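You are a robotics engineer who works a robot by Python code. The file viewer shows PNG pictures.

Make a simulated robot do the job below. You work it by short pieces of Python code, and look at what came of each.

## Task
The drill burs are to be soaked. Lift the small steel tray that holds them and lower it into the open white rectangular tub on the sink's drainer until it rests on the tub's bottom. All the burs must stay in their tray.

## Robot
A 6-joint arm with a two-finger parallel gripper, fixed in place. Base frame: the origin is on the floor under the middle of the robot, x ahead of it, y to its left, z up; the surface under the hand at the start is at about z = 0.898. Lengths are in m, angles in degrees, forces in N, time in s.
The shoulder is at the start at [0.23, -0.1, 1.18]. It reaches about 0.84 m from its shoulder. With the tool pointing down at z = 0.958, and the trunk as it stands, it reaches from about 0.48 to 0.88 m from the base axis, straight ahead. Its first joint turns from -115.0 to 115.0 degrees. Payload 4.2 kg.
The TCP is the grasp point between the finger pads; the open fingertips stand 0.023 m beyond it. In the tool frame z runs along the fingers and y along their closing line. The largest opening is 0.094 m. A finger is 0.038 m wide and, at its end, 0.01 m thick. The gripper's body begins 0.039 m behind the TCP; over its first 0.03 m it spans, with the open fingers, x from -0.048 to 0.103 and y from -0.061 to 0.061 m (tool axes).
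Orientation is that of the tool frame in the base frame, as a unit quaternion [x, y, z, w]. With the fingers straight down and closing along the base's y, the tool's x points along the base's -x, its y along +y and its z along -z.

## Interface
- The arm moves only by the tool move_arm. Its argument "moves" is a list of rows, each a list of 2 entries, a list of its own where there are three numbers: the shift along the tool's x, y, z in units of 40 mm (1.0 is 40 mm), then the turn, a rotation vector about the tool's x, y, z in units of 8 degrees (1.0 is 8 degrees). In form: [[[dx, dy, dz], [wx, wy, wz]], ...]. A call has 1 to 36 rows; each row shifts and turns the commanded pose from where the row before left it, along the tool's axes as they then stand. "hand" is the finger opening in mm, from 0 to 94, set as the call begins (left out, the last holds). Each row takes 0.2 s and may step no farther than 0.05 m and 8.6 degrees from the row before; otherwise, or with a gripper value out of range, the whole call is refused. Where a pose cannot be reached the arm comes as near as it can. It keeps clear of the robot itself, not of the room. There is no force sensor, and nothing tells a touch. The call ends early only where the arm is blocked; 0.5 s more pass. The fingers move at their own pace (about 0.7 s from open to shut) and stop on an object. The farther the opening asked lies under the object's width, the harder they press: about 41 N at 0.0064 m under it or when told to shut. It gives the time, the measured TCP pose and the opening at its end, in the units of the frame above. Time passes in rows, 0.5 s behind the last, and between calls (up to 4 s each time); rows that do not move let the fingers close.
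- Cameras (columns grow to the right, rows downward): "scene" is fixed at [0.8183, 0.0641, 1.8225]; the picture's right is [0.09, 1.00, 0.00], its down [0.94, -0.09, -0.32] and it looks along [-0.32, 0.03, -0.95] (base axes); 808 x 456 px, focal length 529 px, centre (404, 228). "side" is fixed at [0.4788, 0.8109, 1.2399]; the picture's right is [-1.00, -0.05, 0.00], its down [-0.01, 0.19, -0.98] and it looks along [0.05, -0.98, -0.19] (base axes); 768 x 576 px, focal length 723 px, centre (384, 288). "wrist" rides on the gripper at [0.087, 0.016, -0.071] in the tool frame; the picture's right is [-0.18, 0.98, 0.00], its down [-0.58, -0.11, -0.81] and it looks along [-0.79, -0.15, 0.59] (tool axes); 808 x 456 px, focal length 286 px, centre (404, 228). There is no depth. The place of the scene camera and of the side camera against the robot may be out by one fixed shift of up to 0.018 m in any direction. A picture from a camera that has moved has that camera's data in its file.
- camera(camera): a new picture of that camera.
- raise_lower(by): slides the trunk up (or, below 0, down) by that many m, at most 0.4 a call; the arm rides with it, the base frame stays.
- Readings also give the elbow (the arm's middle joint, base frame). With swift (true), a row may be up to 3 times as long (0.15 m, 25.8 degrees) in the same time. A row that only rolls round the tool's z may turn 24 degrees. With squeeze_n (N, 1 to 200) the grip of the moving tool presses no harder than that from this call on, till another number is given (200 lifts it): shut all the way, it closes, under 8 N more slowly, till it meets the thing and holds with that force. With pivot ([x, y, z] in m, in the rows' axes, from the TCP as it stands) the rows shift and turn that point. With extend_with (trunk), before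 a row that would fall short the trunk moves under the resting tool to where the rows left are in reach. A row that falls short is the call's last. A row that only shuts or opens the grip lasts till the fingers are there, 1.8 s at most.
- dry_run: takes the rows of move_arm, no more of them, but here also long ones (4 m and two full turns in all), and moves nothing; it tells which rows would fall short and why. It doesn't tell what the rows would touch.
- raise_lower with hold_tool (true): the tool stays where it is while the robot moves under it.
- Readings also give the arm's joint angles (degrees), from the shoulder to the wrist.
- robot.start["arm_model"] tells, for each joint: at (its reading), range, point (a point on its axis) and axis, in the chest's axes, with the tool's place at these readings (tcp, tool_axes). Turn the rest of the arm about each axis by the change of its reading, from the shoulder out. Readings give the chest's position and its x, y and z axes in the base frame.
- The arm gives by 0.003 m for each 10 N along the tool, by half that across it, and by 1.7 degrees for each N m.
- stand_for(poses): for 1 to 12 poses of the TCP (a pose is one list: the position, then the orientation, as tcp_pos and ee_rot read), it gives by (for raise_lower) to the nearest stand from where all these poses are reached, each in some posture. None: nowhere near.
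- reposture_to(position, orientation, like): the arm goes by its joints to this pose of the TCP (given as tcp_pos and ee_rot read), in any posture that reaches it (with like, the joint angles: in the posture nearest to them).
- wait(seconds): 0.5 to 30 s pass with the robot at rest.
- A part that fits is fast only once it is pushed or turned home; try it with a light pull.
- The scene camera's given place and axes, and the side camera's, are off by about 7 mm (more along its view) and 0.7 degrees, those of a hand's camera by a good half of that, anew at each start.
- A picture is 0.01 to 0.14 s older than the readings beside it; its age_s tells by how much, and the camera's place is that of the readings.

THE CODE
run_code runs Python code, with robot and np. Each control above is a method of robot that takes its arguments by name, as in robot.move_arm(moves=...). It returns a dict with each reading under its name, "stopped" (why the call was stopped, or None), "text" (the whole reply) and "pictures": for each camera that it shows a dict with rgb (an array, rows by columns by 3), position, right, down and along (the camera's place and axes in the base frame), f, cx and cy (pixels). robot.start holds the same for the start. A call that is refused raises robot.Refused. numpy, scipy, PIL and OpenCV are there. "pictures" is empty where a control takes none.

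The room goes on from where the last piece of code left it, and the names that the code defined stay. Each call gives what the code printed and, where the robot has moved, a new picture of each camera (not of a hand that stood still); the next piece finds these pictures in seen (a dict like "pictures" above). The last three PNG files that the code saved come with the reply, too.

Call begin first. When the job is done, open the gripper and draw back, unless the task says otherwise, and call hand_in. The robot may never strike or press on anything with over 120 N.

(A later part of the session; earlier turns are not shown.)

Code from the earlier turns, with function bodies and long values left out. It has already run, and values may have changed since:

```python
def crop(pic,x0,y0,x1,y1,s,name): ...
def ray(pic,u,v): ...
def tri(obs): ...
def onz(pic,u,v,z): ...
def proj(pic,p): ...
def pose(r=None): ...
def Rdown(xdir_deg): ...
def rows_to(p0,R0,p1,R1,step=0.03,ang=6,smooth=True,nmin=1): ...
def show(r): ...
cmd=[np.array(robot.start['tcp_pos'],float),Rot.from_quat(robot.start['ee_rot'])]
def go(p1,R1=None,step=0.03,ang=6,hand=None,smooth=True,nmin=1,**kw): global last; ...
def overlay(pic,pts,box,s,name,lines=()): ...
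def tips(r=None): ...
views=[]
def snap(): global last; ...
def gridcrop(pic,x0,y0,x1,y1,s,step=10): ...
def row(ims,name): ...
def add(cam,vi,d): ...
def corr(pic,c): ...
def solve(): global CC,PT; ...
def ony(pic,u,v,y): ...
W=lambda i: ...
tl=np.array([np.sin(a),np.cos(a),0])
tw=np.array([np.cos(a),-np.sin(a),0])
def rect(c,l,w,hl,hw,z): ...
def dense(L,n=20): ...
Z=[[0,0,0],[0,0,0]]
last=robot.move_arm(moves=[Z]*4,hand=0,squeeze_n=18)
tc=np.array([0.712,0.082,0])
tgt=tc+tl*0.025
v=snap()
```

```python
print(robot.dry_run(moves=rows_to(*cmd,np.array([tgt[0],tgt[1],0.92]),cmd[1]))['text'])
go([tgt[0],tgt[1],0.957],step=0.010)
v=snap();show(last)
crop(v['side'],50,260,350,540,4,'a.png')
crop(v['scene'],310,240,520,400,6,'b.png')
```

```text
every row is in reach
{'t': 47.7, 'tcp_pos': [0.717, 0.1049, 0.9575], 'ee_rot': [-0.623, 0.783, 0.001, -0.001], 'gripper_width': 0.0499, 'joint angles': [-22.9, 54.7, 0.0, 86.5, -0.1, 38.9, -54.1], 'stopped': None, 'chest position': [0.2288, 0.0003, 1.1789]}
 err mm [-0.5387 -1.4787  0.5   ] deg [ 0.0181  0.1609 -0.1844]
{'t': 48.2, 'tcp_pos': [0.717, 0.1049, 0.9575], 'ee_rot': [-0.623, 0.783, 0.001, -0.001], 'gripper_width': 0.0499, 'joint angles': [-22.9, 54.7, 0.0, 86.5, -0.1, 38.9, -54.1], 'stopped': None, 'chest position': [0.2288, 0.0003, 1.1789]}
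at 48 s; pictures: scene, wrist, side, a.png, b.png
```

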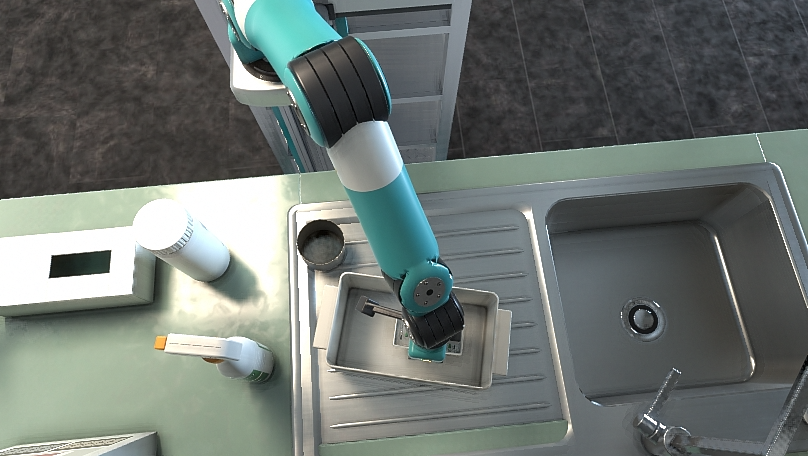

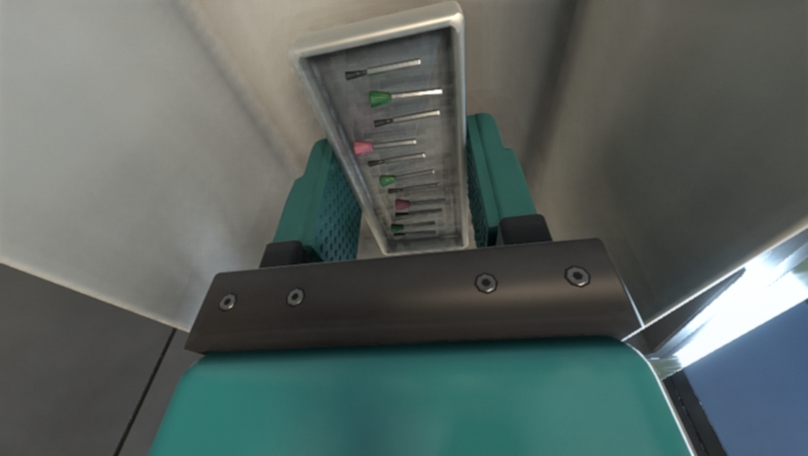

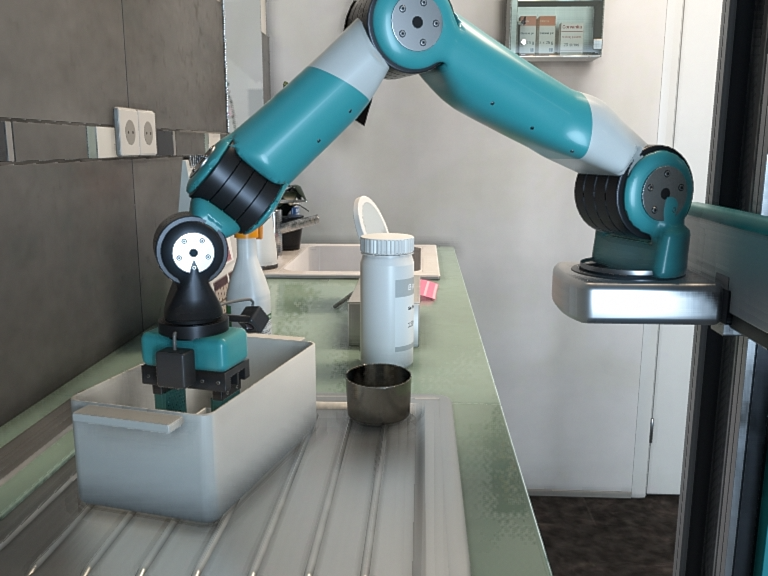

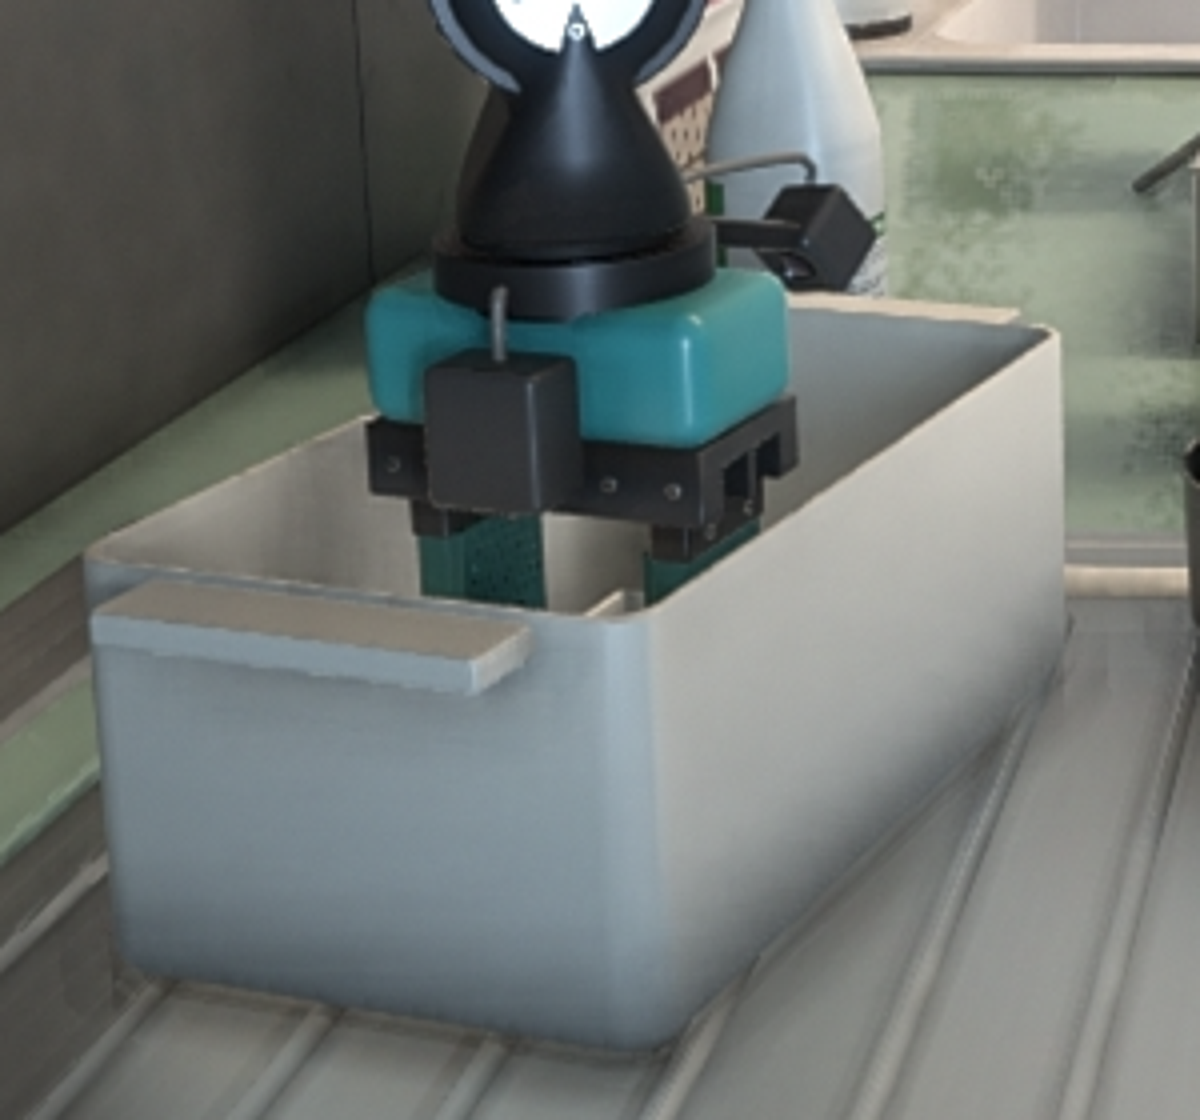

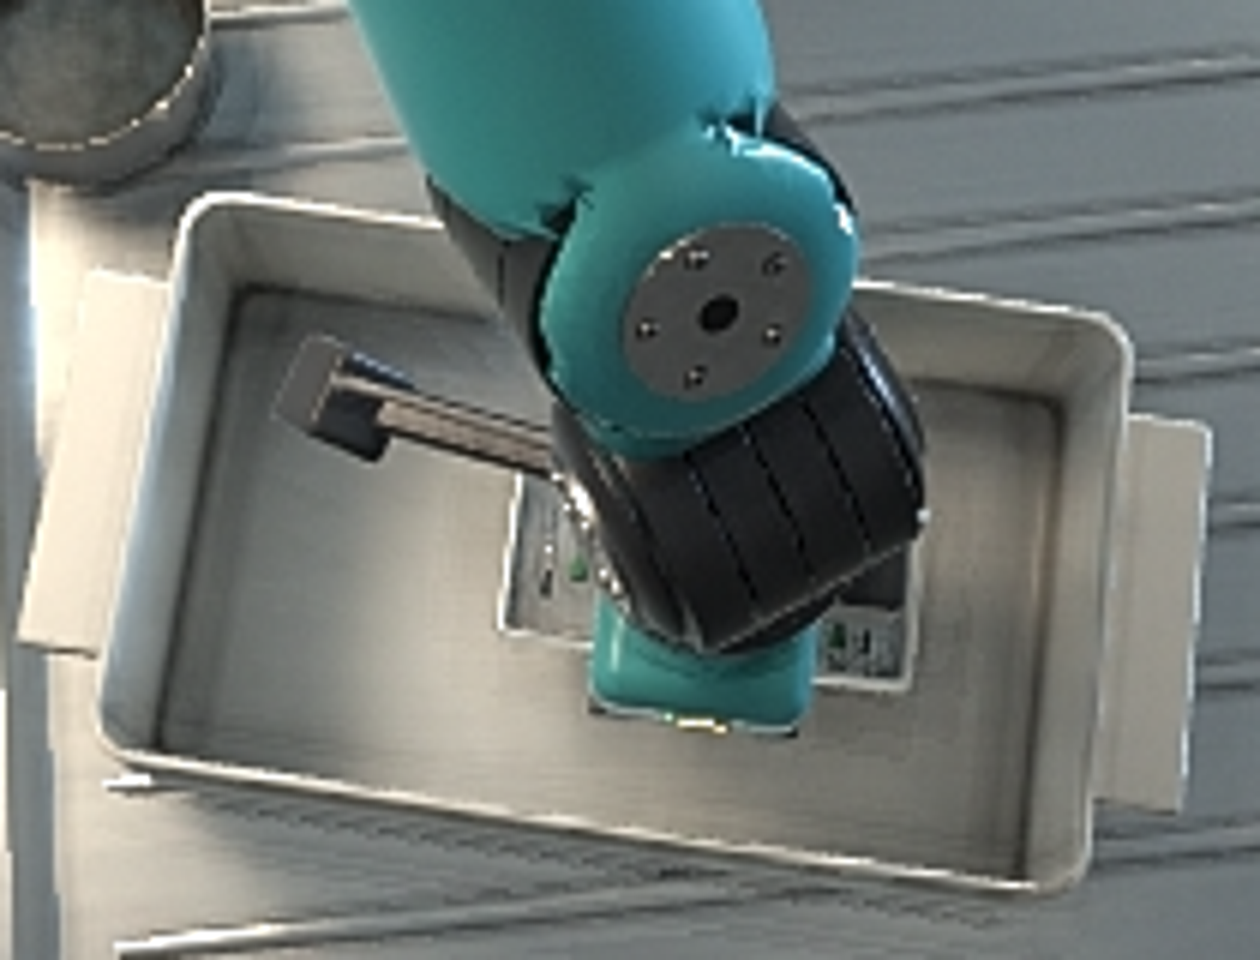

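```python
go([tgt[0],tgt[1],0.933],step=0.005)
log=[]
for z in np.arange(0.9315,0.9205,-0.0015):
    go([tgt[0],tgt[1],z],nmin=2)
    v=snap(); zm=last['tcp_pos'][2]; log.append((z,zm,len(views)-1)); print('>>',round(z,4),zm,round((zm-z)*1000,1))
    if zm-z>0.0017: break
crop(v['wrist'],200,0,650,280,3,'b.png')
```

```text
{'t': 49.9, 'tcp_pos': [0.718, 0.1059, 0.9319], 'ee_rot': [-0.623, 0.783, 0.001, -0.001], 'gripper_width': 0.0499, 'joint angles': [-22.8, 57.7, 0.0, 85.8, -0.1, 36.7, -54.1], 'stopped': None, 'chest position': [0.2288, 0.0003, 1.1789]}
 err mm [ 0.4613 -0.4787 -1.1   ] deg [ 0.0181  0.1609 -0.1844]
{'t': 50.6, 'tcp_pos': [0.7169, 0.1057, 0.9296], 'ee_rot': [-0.623, 0.783, 0.001, -0.001], 'gripper_width': 0.0499, 'joint angles': [-22.8, 57.8, 0.0, 85.7, -0.1, 36.5, -54.1], 'stopped': None, 'chest position': [0.2288, 0.0003, 1.1789]}
 err mm [-0.6387 -0.6787 -1.9   ] deg [ 0.0181  0.1609 -0.1844]
>> 0.9315 0.9297 -1.8
{'t': 51.7, 'tcp_pos': [0.7177, 0.1052, 0.9288], 'ee_rot': [-0.623, 0.783, 0.001, -0.001], 'gripper_width': 0.0499, 'joint angles': [-22.8, 58.0, 0.0, 85.7, -0.1, 36.4, -54.1], 'stopped': None, 'chest position': [0.2288, 0.0003, 1.1789]}
 err mm [ 0.1613 -1.1787 -1.2   ] deg [ 0.0181  0.1609 -0.1844]
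>> 0.93 0.9288 -1.2
{'t': 52.7, 'tcp_pos': [0.7171, 0.1058, 0.9274], 'ee_rot': [-0.623, 0.783, 0.001, -0.001], 'gripper_width': 0.0499, 'joint angles': [-22.9, 58.2, 0.0, 85.4, -0.1, 36.4, -54.0], 'stopped': None, 'chest position': [0.2289, 0.0003, 1.1789]}
 err mm [-0.4387 -0.5787 -1.1   ] deg [ 0.0181  0.1609 -0.1844]
>> 0.9285 0.9271 -1.4
{'t': 53.8, 'tcp_pos': [0.7179, 0.1071, 0.9259], 'ee_rot': [-0.623, 0.783, 0.001, -0.001], 'gripper_width': 0.0499, 'joint angles': [-22.9, 58.3, 0.0, 85.4, -0.1, 36.4, -54.0], 'stopped': None, 'chest position': [0.2288, 0.0003, 1.1789]}
 err mm [ 0.3613  0.7213 -1.1   ] deg [ 0.0181  0.1609 -0.1844]
>> 0.927 0.9257 -1.3
{'t': 55.0, 'tcp_pos': [0.7189, 0.1059, 0.9259], 'ee_rot': [-0.623, 0.783, 0.001, -0.001], 'gripper_width': 0.0499, 'joint angles': [-22.8, 58.6, 0.0, 85.3, -0.1, 36.1, -54.2], 'stopped': None, 'chest position': [0.2288, 0.0003, 1.1789]}
 err mm [ 1.3613 -0.4787  0.4   ] deg [ 0.0181  0.1609 -0.1844]
>> 0.9255 0.9259 0.4
{'t': 56.2, 'tcp_pos': [0.7181, 0.1061, 0.9241], 'ee_rot': [-0.623, 0.783, 0.0, -0.001], 'gripper_width': 0.0499, 'joint angles': [-22.9, 58.5, 0.0, 85.5, 0.0, 36.0, -54.2], 'stopped': None, 'chest position': [0.2287, 0.0002, 1.179]}
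 err mm [ 0.5613 -0.2787  0.1   ] deg [-0.0714  0.0895 -0.1844]
>> 0.924 0.9241 0.1
{'t': 57.2, 'tcp_pos': [0.7182, 0.1061, 0.9241], 'ee_rot': [-0.623, 0.783, 0.0, -0.001], 'gripper_width': 0.0499, 'joint angles': [-22.9, 58.6, 0.0, 85.5, 0.0, 36.0, -54.2], 'stopped': None, 'chest position': [0.2285, 0.0002, 1.1791]}
 err mm [ 0.6613 -0.2787  1.6   ] deg [-0.0714  0.0895 -0.1844]
>> 0.9225 0.9241 1.6
{'t': 58.2, 'tcp_pos': [0.7182, 0.1061, 0.9241], 'ee_rot': [-0.623, 0.783, 0.0, -0.001], 'gripper_width': 0.0496, 'joint angles': [-22.9, 58.6, 0.0, 85.4, 0.0, 36.0, -54.1], 'stopped': None, 'chest position': [0.2284, 0.0001, 1.1791]}
 err mm [ 0.6613 -0.2787  3.1   ] deg [-0.0714  0.0895 -0.1844]
>> 0.921 0.9241 3.1
at 59 s; pictures: scene, wrist, side, b.png
```

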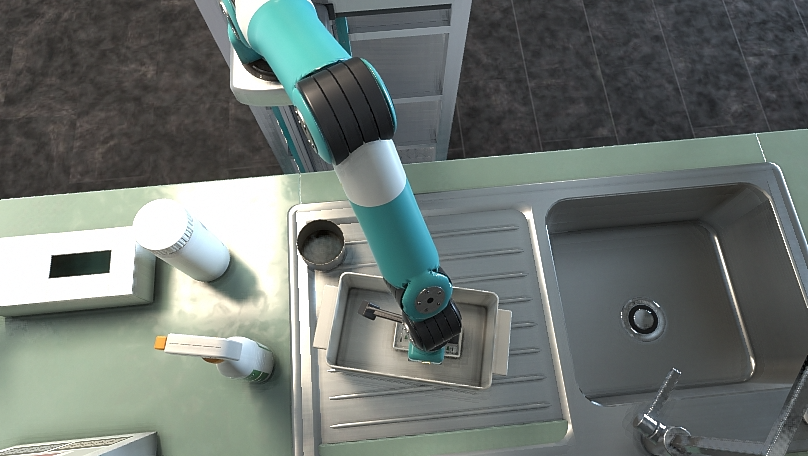

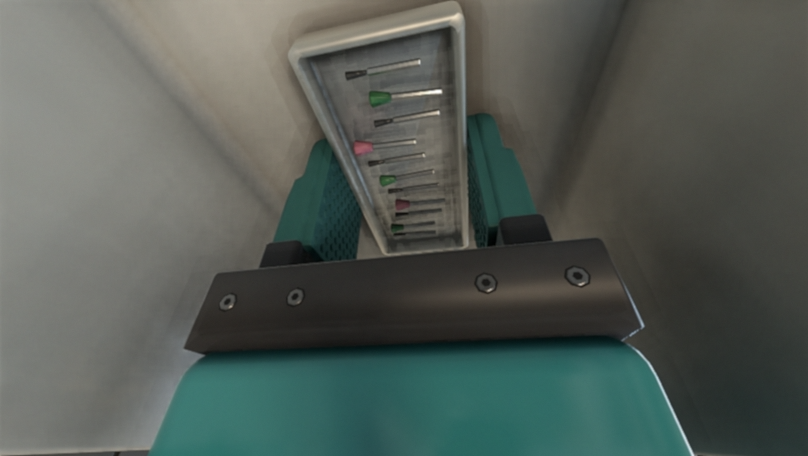

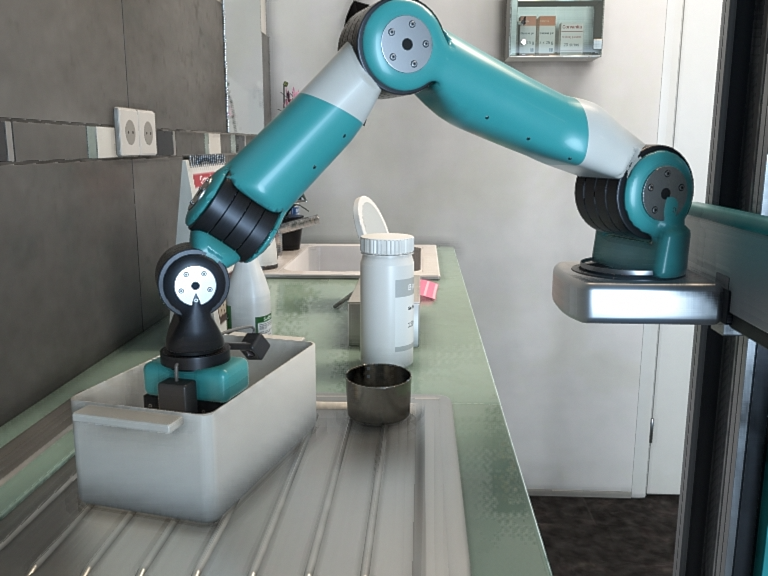

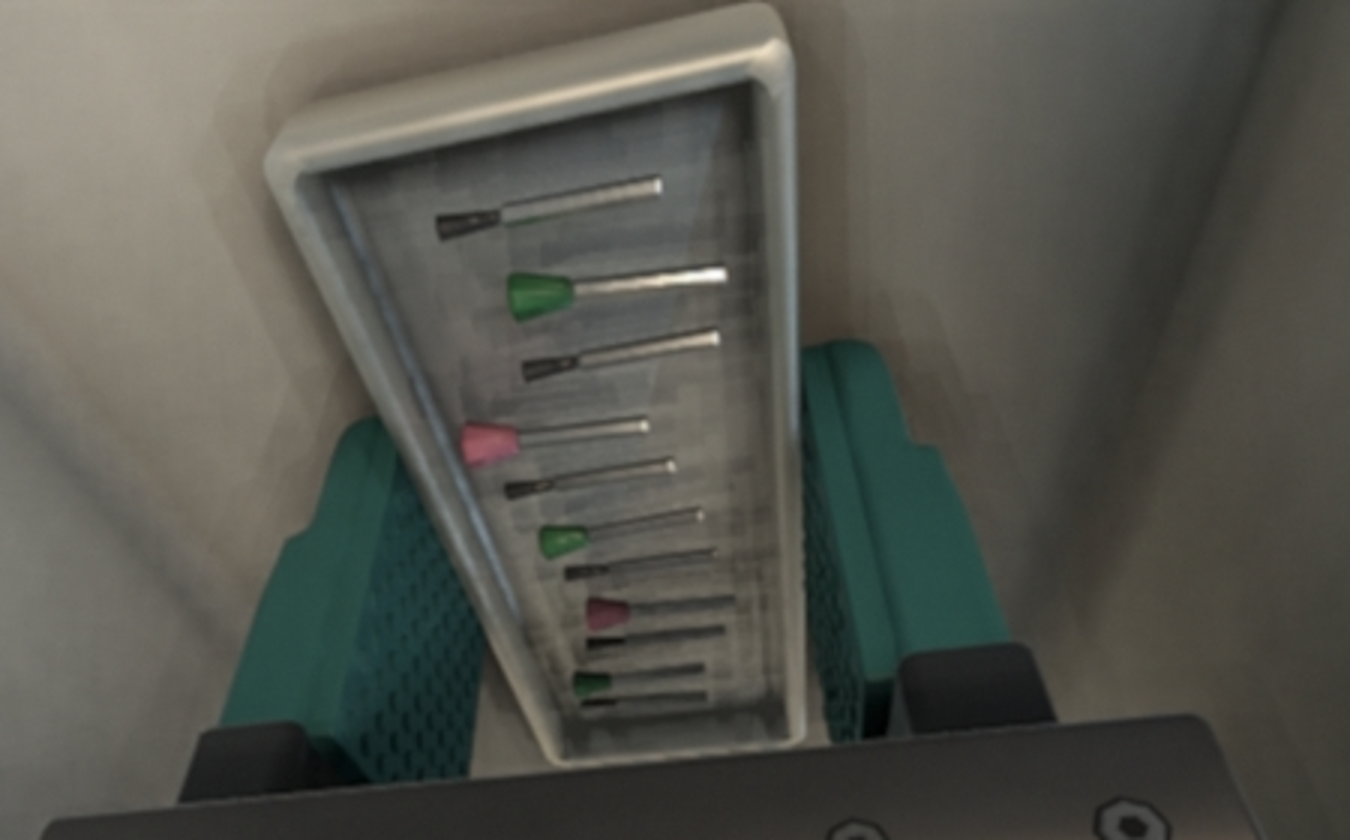

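```python
go([tgt[0],tgt[1],0.924],nmin=2)
last=robot.move_arm(moves=[Z]*4,hand=56);show(last)
last=robot.move_arm(moves=[Z]*3,hand=66);show(last)
v=snap();show(last)
crop(v['wrist'],200,0,650,280,3,'b.png')
```

```text
{'t': 59.3, 'tcp_pos': [0.7182, 0.1064, 0.9241], 'ee_rot': [-0.622, 0.783, 0.0, -0.001], 'gripper_width': 0.0498, 'joint angles': [-22.9, 58.5, 0.0, 85.5, 0.0, 36.0, -54.0], 'stopped': None, 'chest position': [0.2288, 0.0002, 1.1788]}
 err mm [0.6613 0.0213 0.1   ] deg [-0.0715  0.0896 -0.2741]
{'t': 60.5, 'tcp_pos': [0.7178, 0.1062, 0.9247], 'ee_rot': [-0.623, 0.782, 0.0, 0.0], 'gripper_width': 0.0556, 'joint angles': [-22.9, 58.5, 0.0, 85.4, 0.0, 36.1, -54.3], 'stopped': None, 'chest position': [0.2288, 0.0003, 1.1789]}
{'t': 61.5, 'tcp_pos': [0.7179, 0.1061, 0.9247], 'ee_rot': [-0.623, 0.782, 0.0, 0.0], 'gripper_width': 0.0659, 'joint angles': [-22.9, 58.6, 0.0, 85.4, 0.0, 36.1, -54.3], 'stopped': None, 'chest position': [0.2288, 0.0003, 1.1789]}
{'t': 62.0, 'tcp_pos': [0.7179, 0.1061, 0.9247], 'ee_rot': [-0.623, 0.782, 0.0, 0.0], 'gripper_width': 0.0659, 'joint angles': [-22.9, 58.6, 0.0, 85.4, 0.0, 36.1, -54.3], 'stopped': None, 'chest position': [0.2288, 0.0003, 1.1789]}
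at 62 s; pictures: scene, wrist, side, b.png
```

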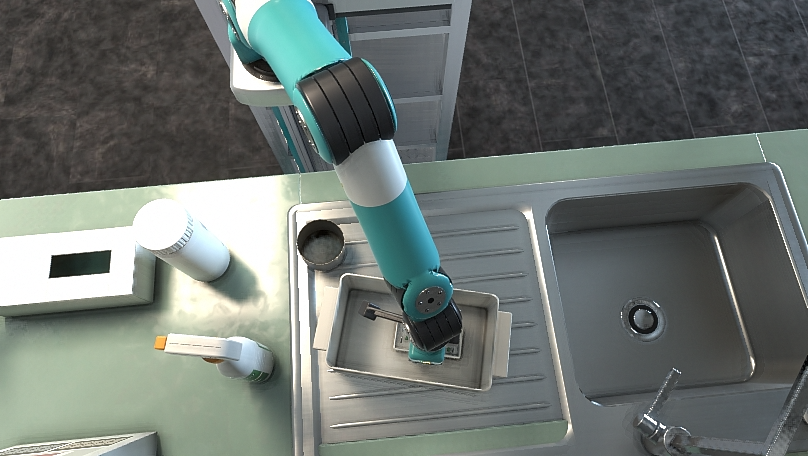

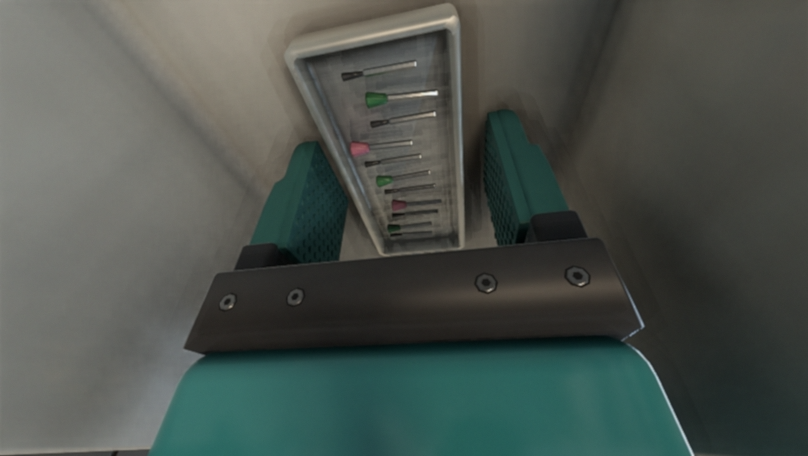

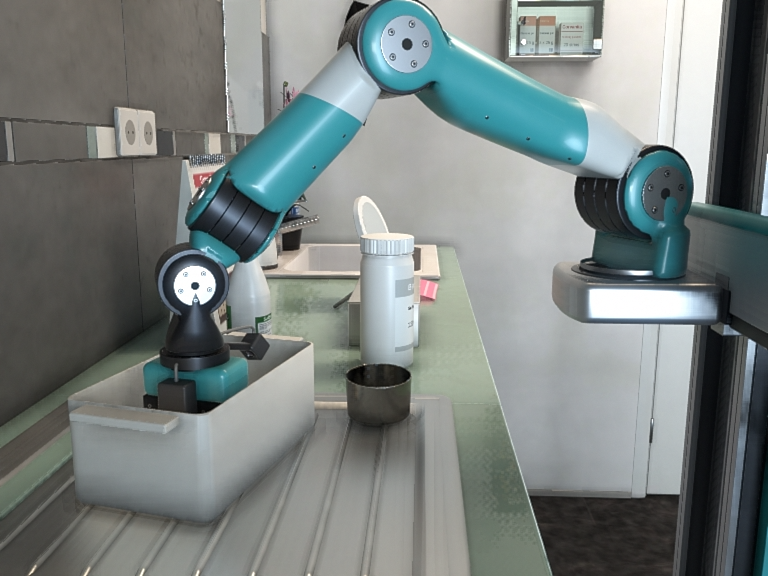

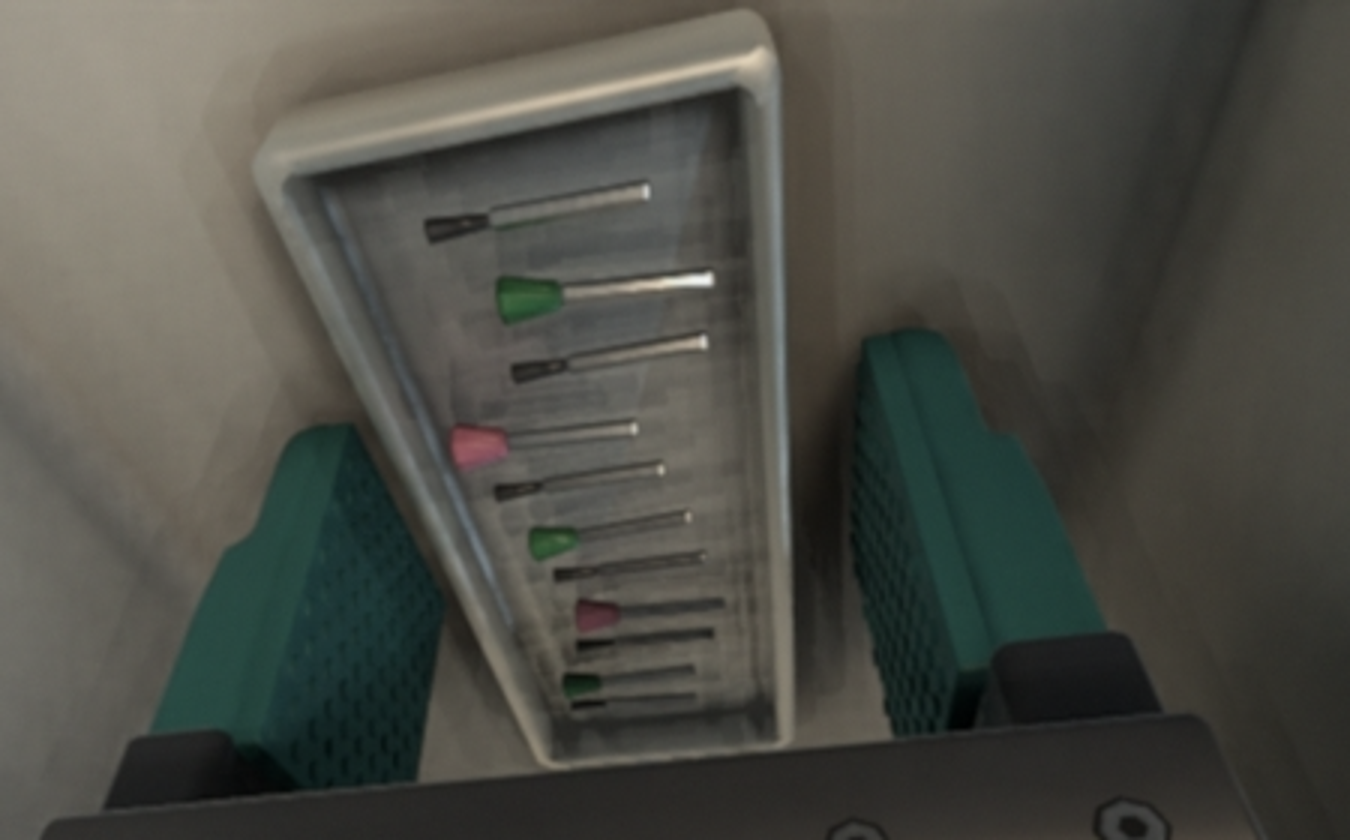

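```python
go([tgt[0],tgt[1],0.945],step=0.005)
go([tgt[0],tgt[1],1.07],step=0.015)
v=snap();show(last)
crop(v['wrist'],250,0,600,260,4,'a.png')
go([tgt[0],tgt[1],1.20],step=0.03,hand=94)
go([0.56,0.0,1.30],Rdown(-120),step=0.03)
v=snap();show(last)
overlay(corr(v['scene'],CC['scene']),[],(310,260,520,400),7,'b.png',[rect(tc,tl,tw,0.126,0.074,1.001)])
```

```text
{'t': 63.7, 'tcp_pos': [0.7177, 0.1058, 0.9455], 'ee_rot': [-0.623, 0.782, 0.0, 0.0], 'gripper_width': 0.0659, 'joint angles': [-22.9, 56.1, 0.0, 86.1, 0.0, 37.8, -54.3], 'stopped': None, 'chest position': [0.2287, 0.0003, 1.1789]}
 err mm [ 0.1613 -0.5787  0.5   ] deg [ 0.      0.     -0.1131]
{'t': 66.7, 'tcp_pos': [0.7181, 0.1058, 1.0707], 'ee_rot': [-0.623, 0.782, 0.0, 0.0], 'gripper_width': 0.0659, 'joint angles': [-22.9, 42.6, 0.0, 86.0, 0.0, 51.4, -54.2], 'stopped': None, 'chest position': [0.2287, 0.0003, 1.1789]}
 err mm [ 0.5613 -0.5787  0.7   ] deg [ 0.      0.     -0.1131]
{'t': 67.2, 'tcp_pos': [0.7182, 0.1058, 1.0705], 'ee_rot': [-0.623, 0.782, 0.0, 0.0], 'gripper_width': 0.0659, 'joint angles': [-22.9, 42.6, 0.0, 86.0, 0.0, 51.4, -54.2], 'stopped': None, 'chest position': [0.2288, 0.0003, 1.1789]}
{'t': 69.0, 'tcp_pos': [0.7153, 0.1054, 1.2003], 'ee_rot': [-0.623, 0.782, 0.0, 0.0], 'gripper_width': 0.0937, 'joint angles': [-23.0, 33.6, 0.0, 76.7, 0.0, 69.7, -54.2], 'stopped': None, 'chest position': [0.2287, 0.0003, 1.1789]}
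 err mm [-2.2387 -0.9787  0.3   ] deg [ 0.      0.     -0.1131]
{'t': 71.8, 'tcp_pos': [0.5594, 0.0002, 1.3012], 'ee_rot': [-0.499, 0.867, 0.0, 0.002], 'gripper_width': 0.0937, 'joint angles': [-16.8, -0.1, 0.0, 106.4, -0.2, 73.6, -43.0], 'stopped': None, 'chest position': [0.2288, 0.0001, 1.1789]}
 err mm [-0.6  0.2  1.2] deg [ 0.1146 -0.1984 -0.155 ]
{'t': 72.3, 'tcp_pos': [0.5595, 0.0003, 1.301], 'ee_rot': [-0.499, 0.867, 0.001, 0.001], 'gripper_width': 0.0937, 'joint angles': [-16.8, -0.1, 0.0, 106.3, -0.2, 73.7, -43.0], 'stopped': None, 'chest position': [0.2287, 0.0002, 1.1789]}
at 72 s; pictures: scene, wrist, side, a.png, b.png
```

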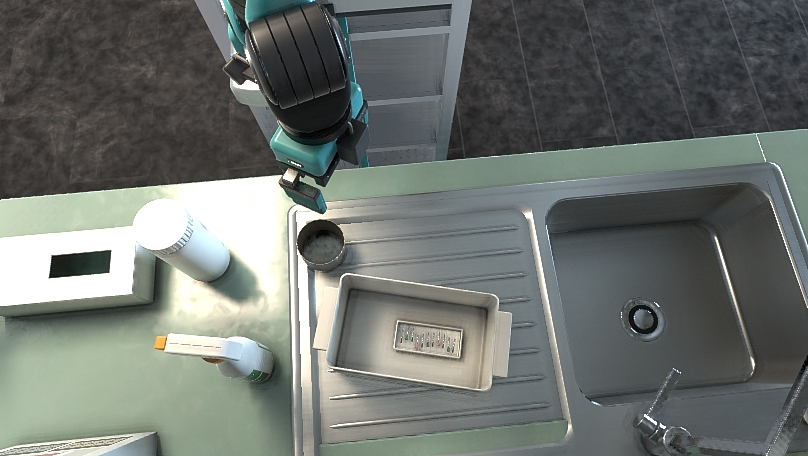

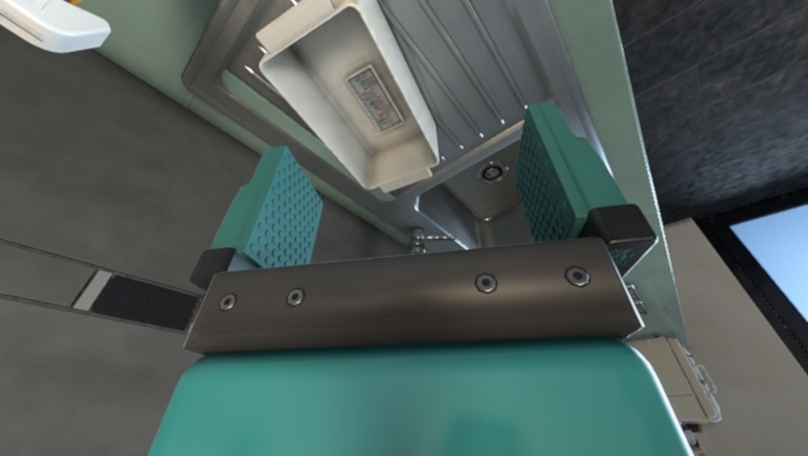

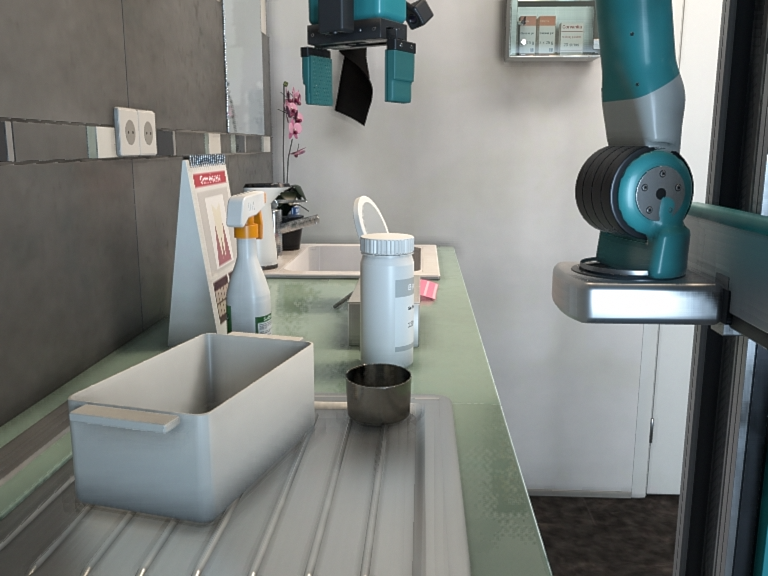

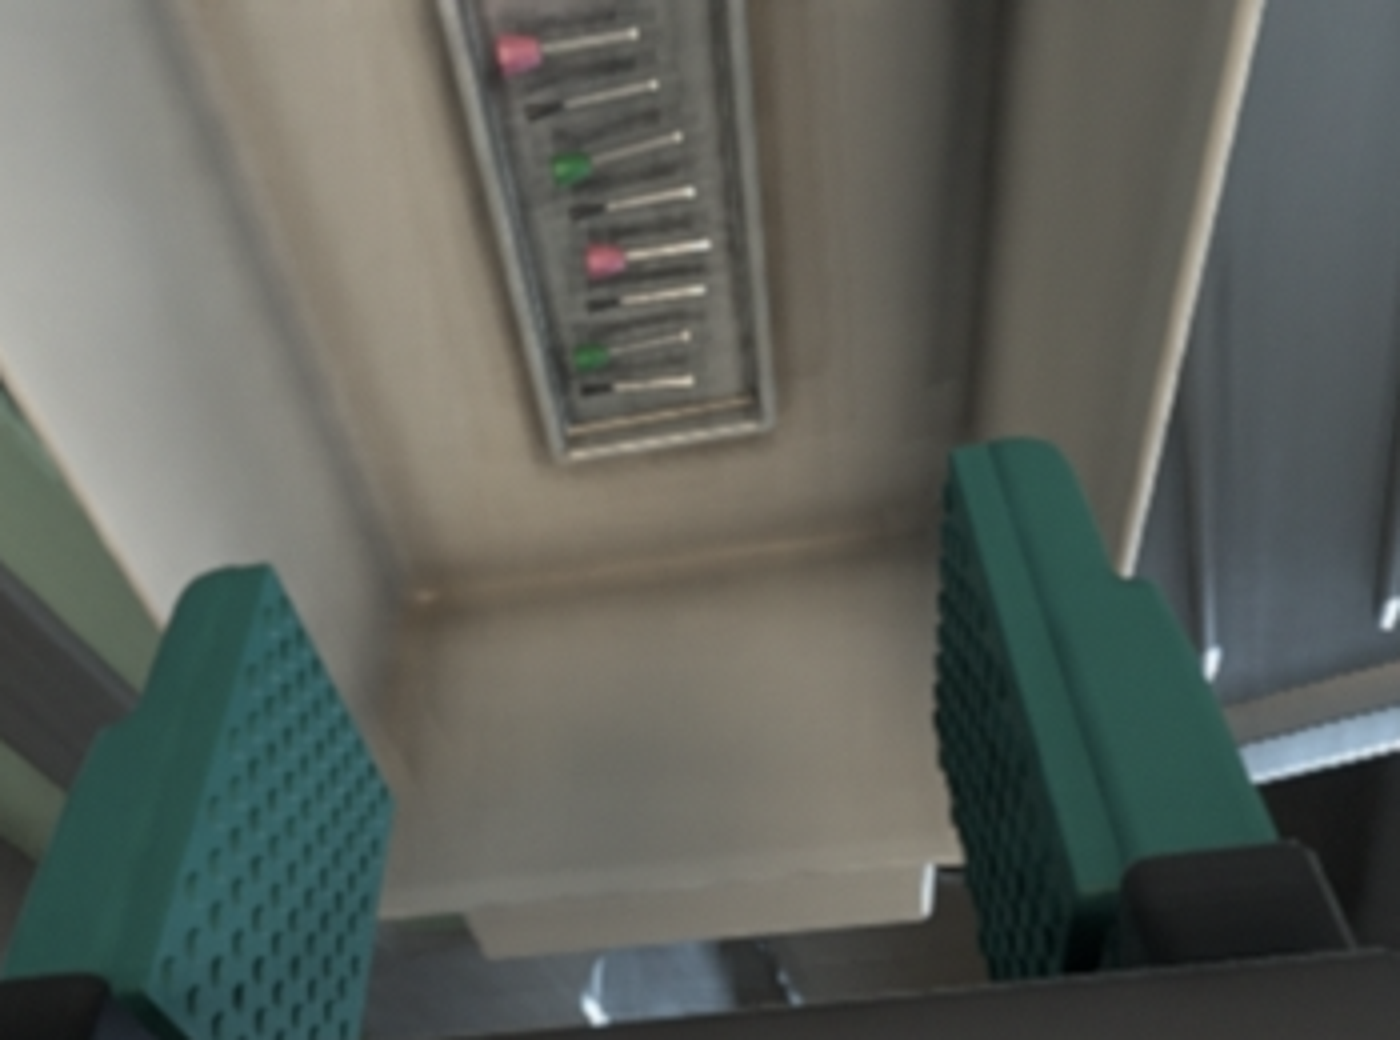

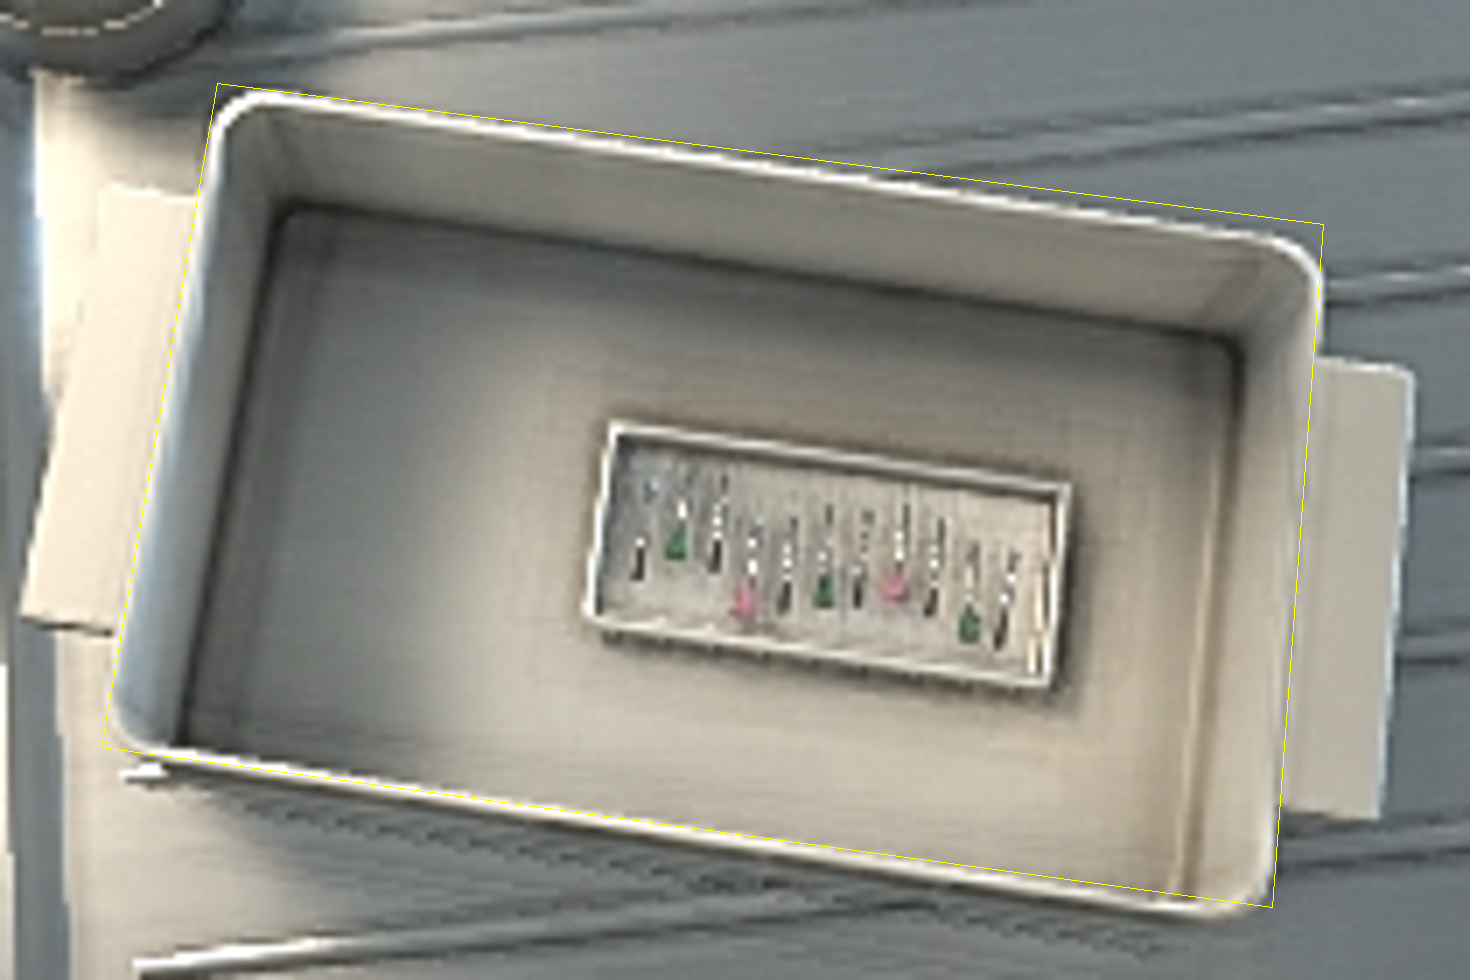

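Request:
hand_in()

```text
Handed in.
```

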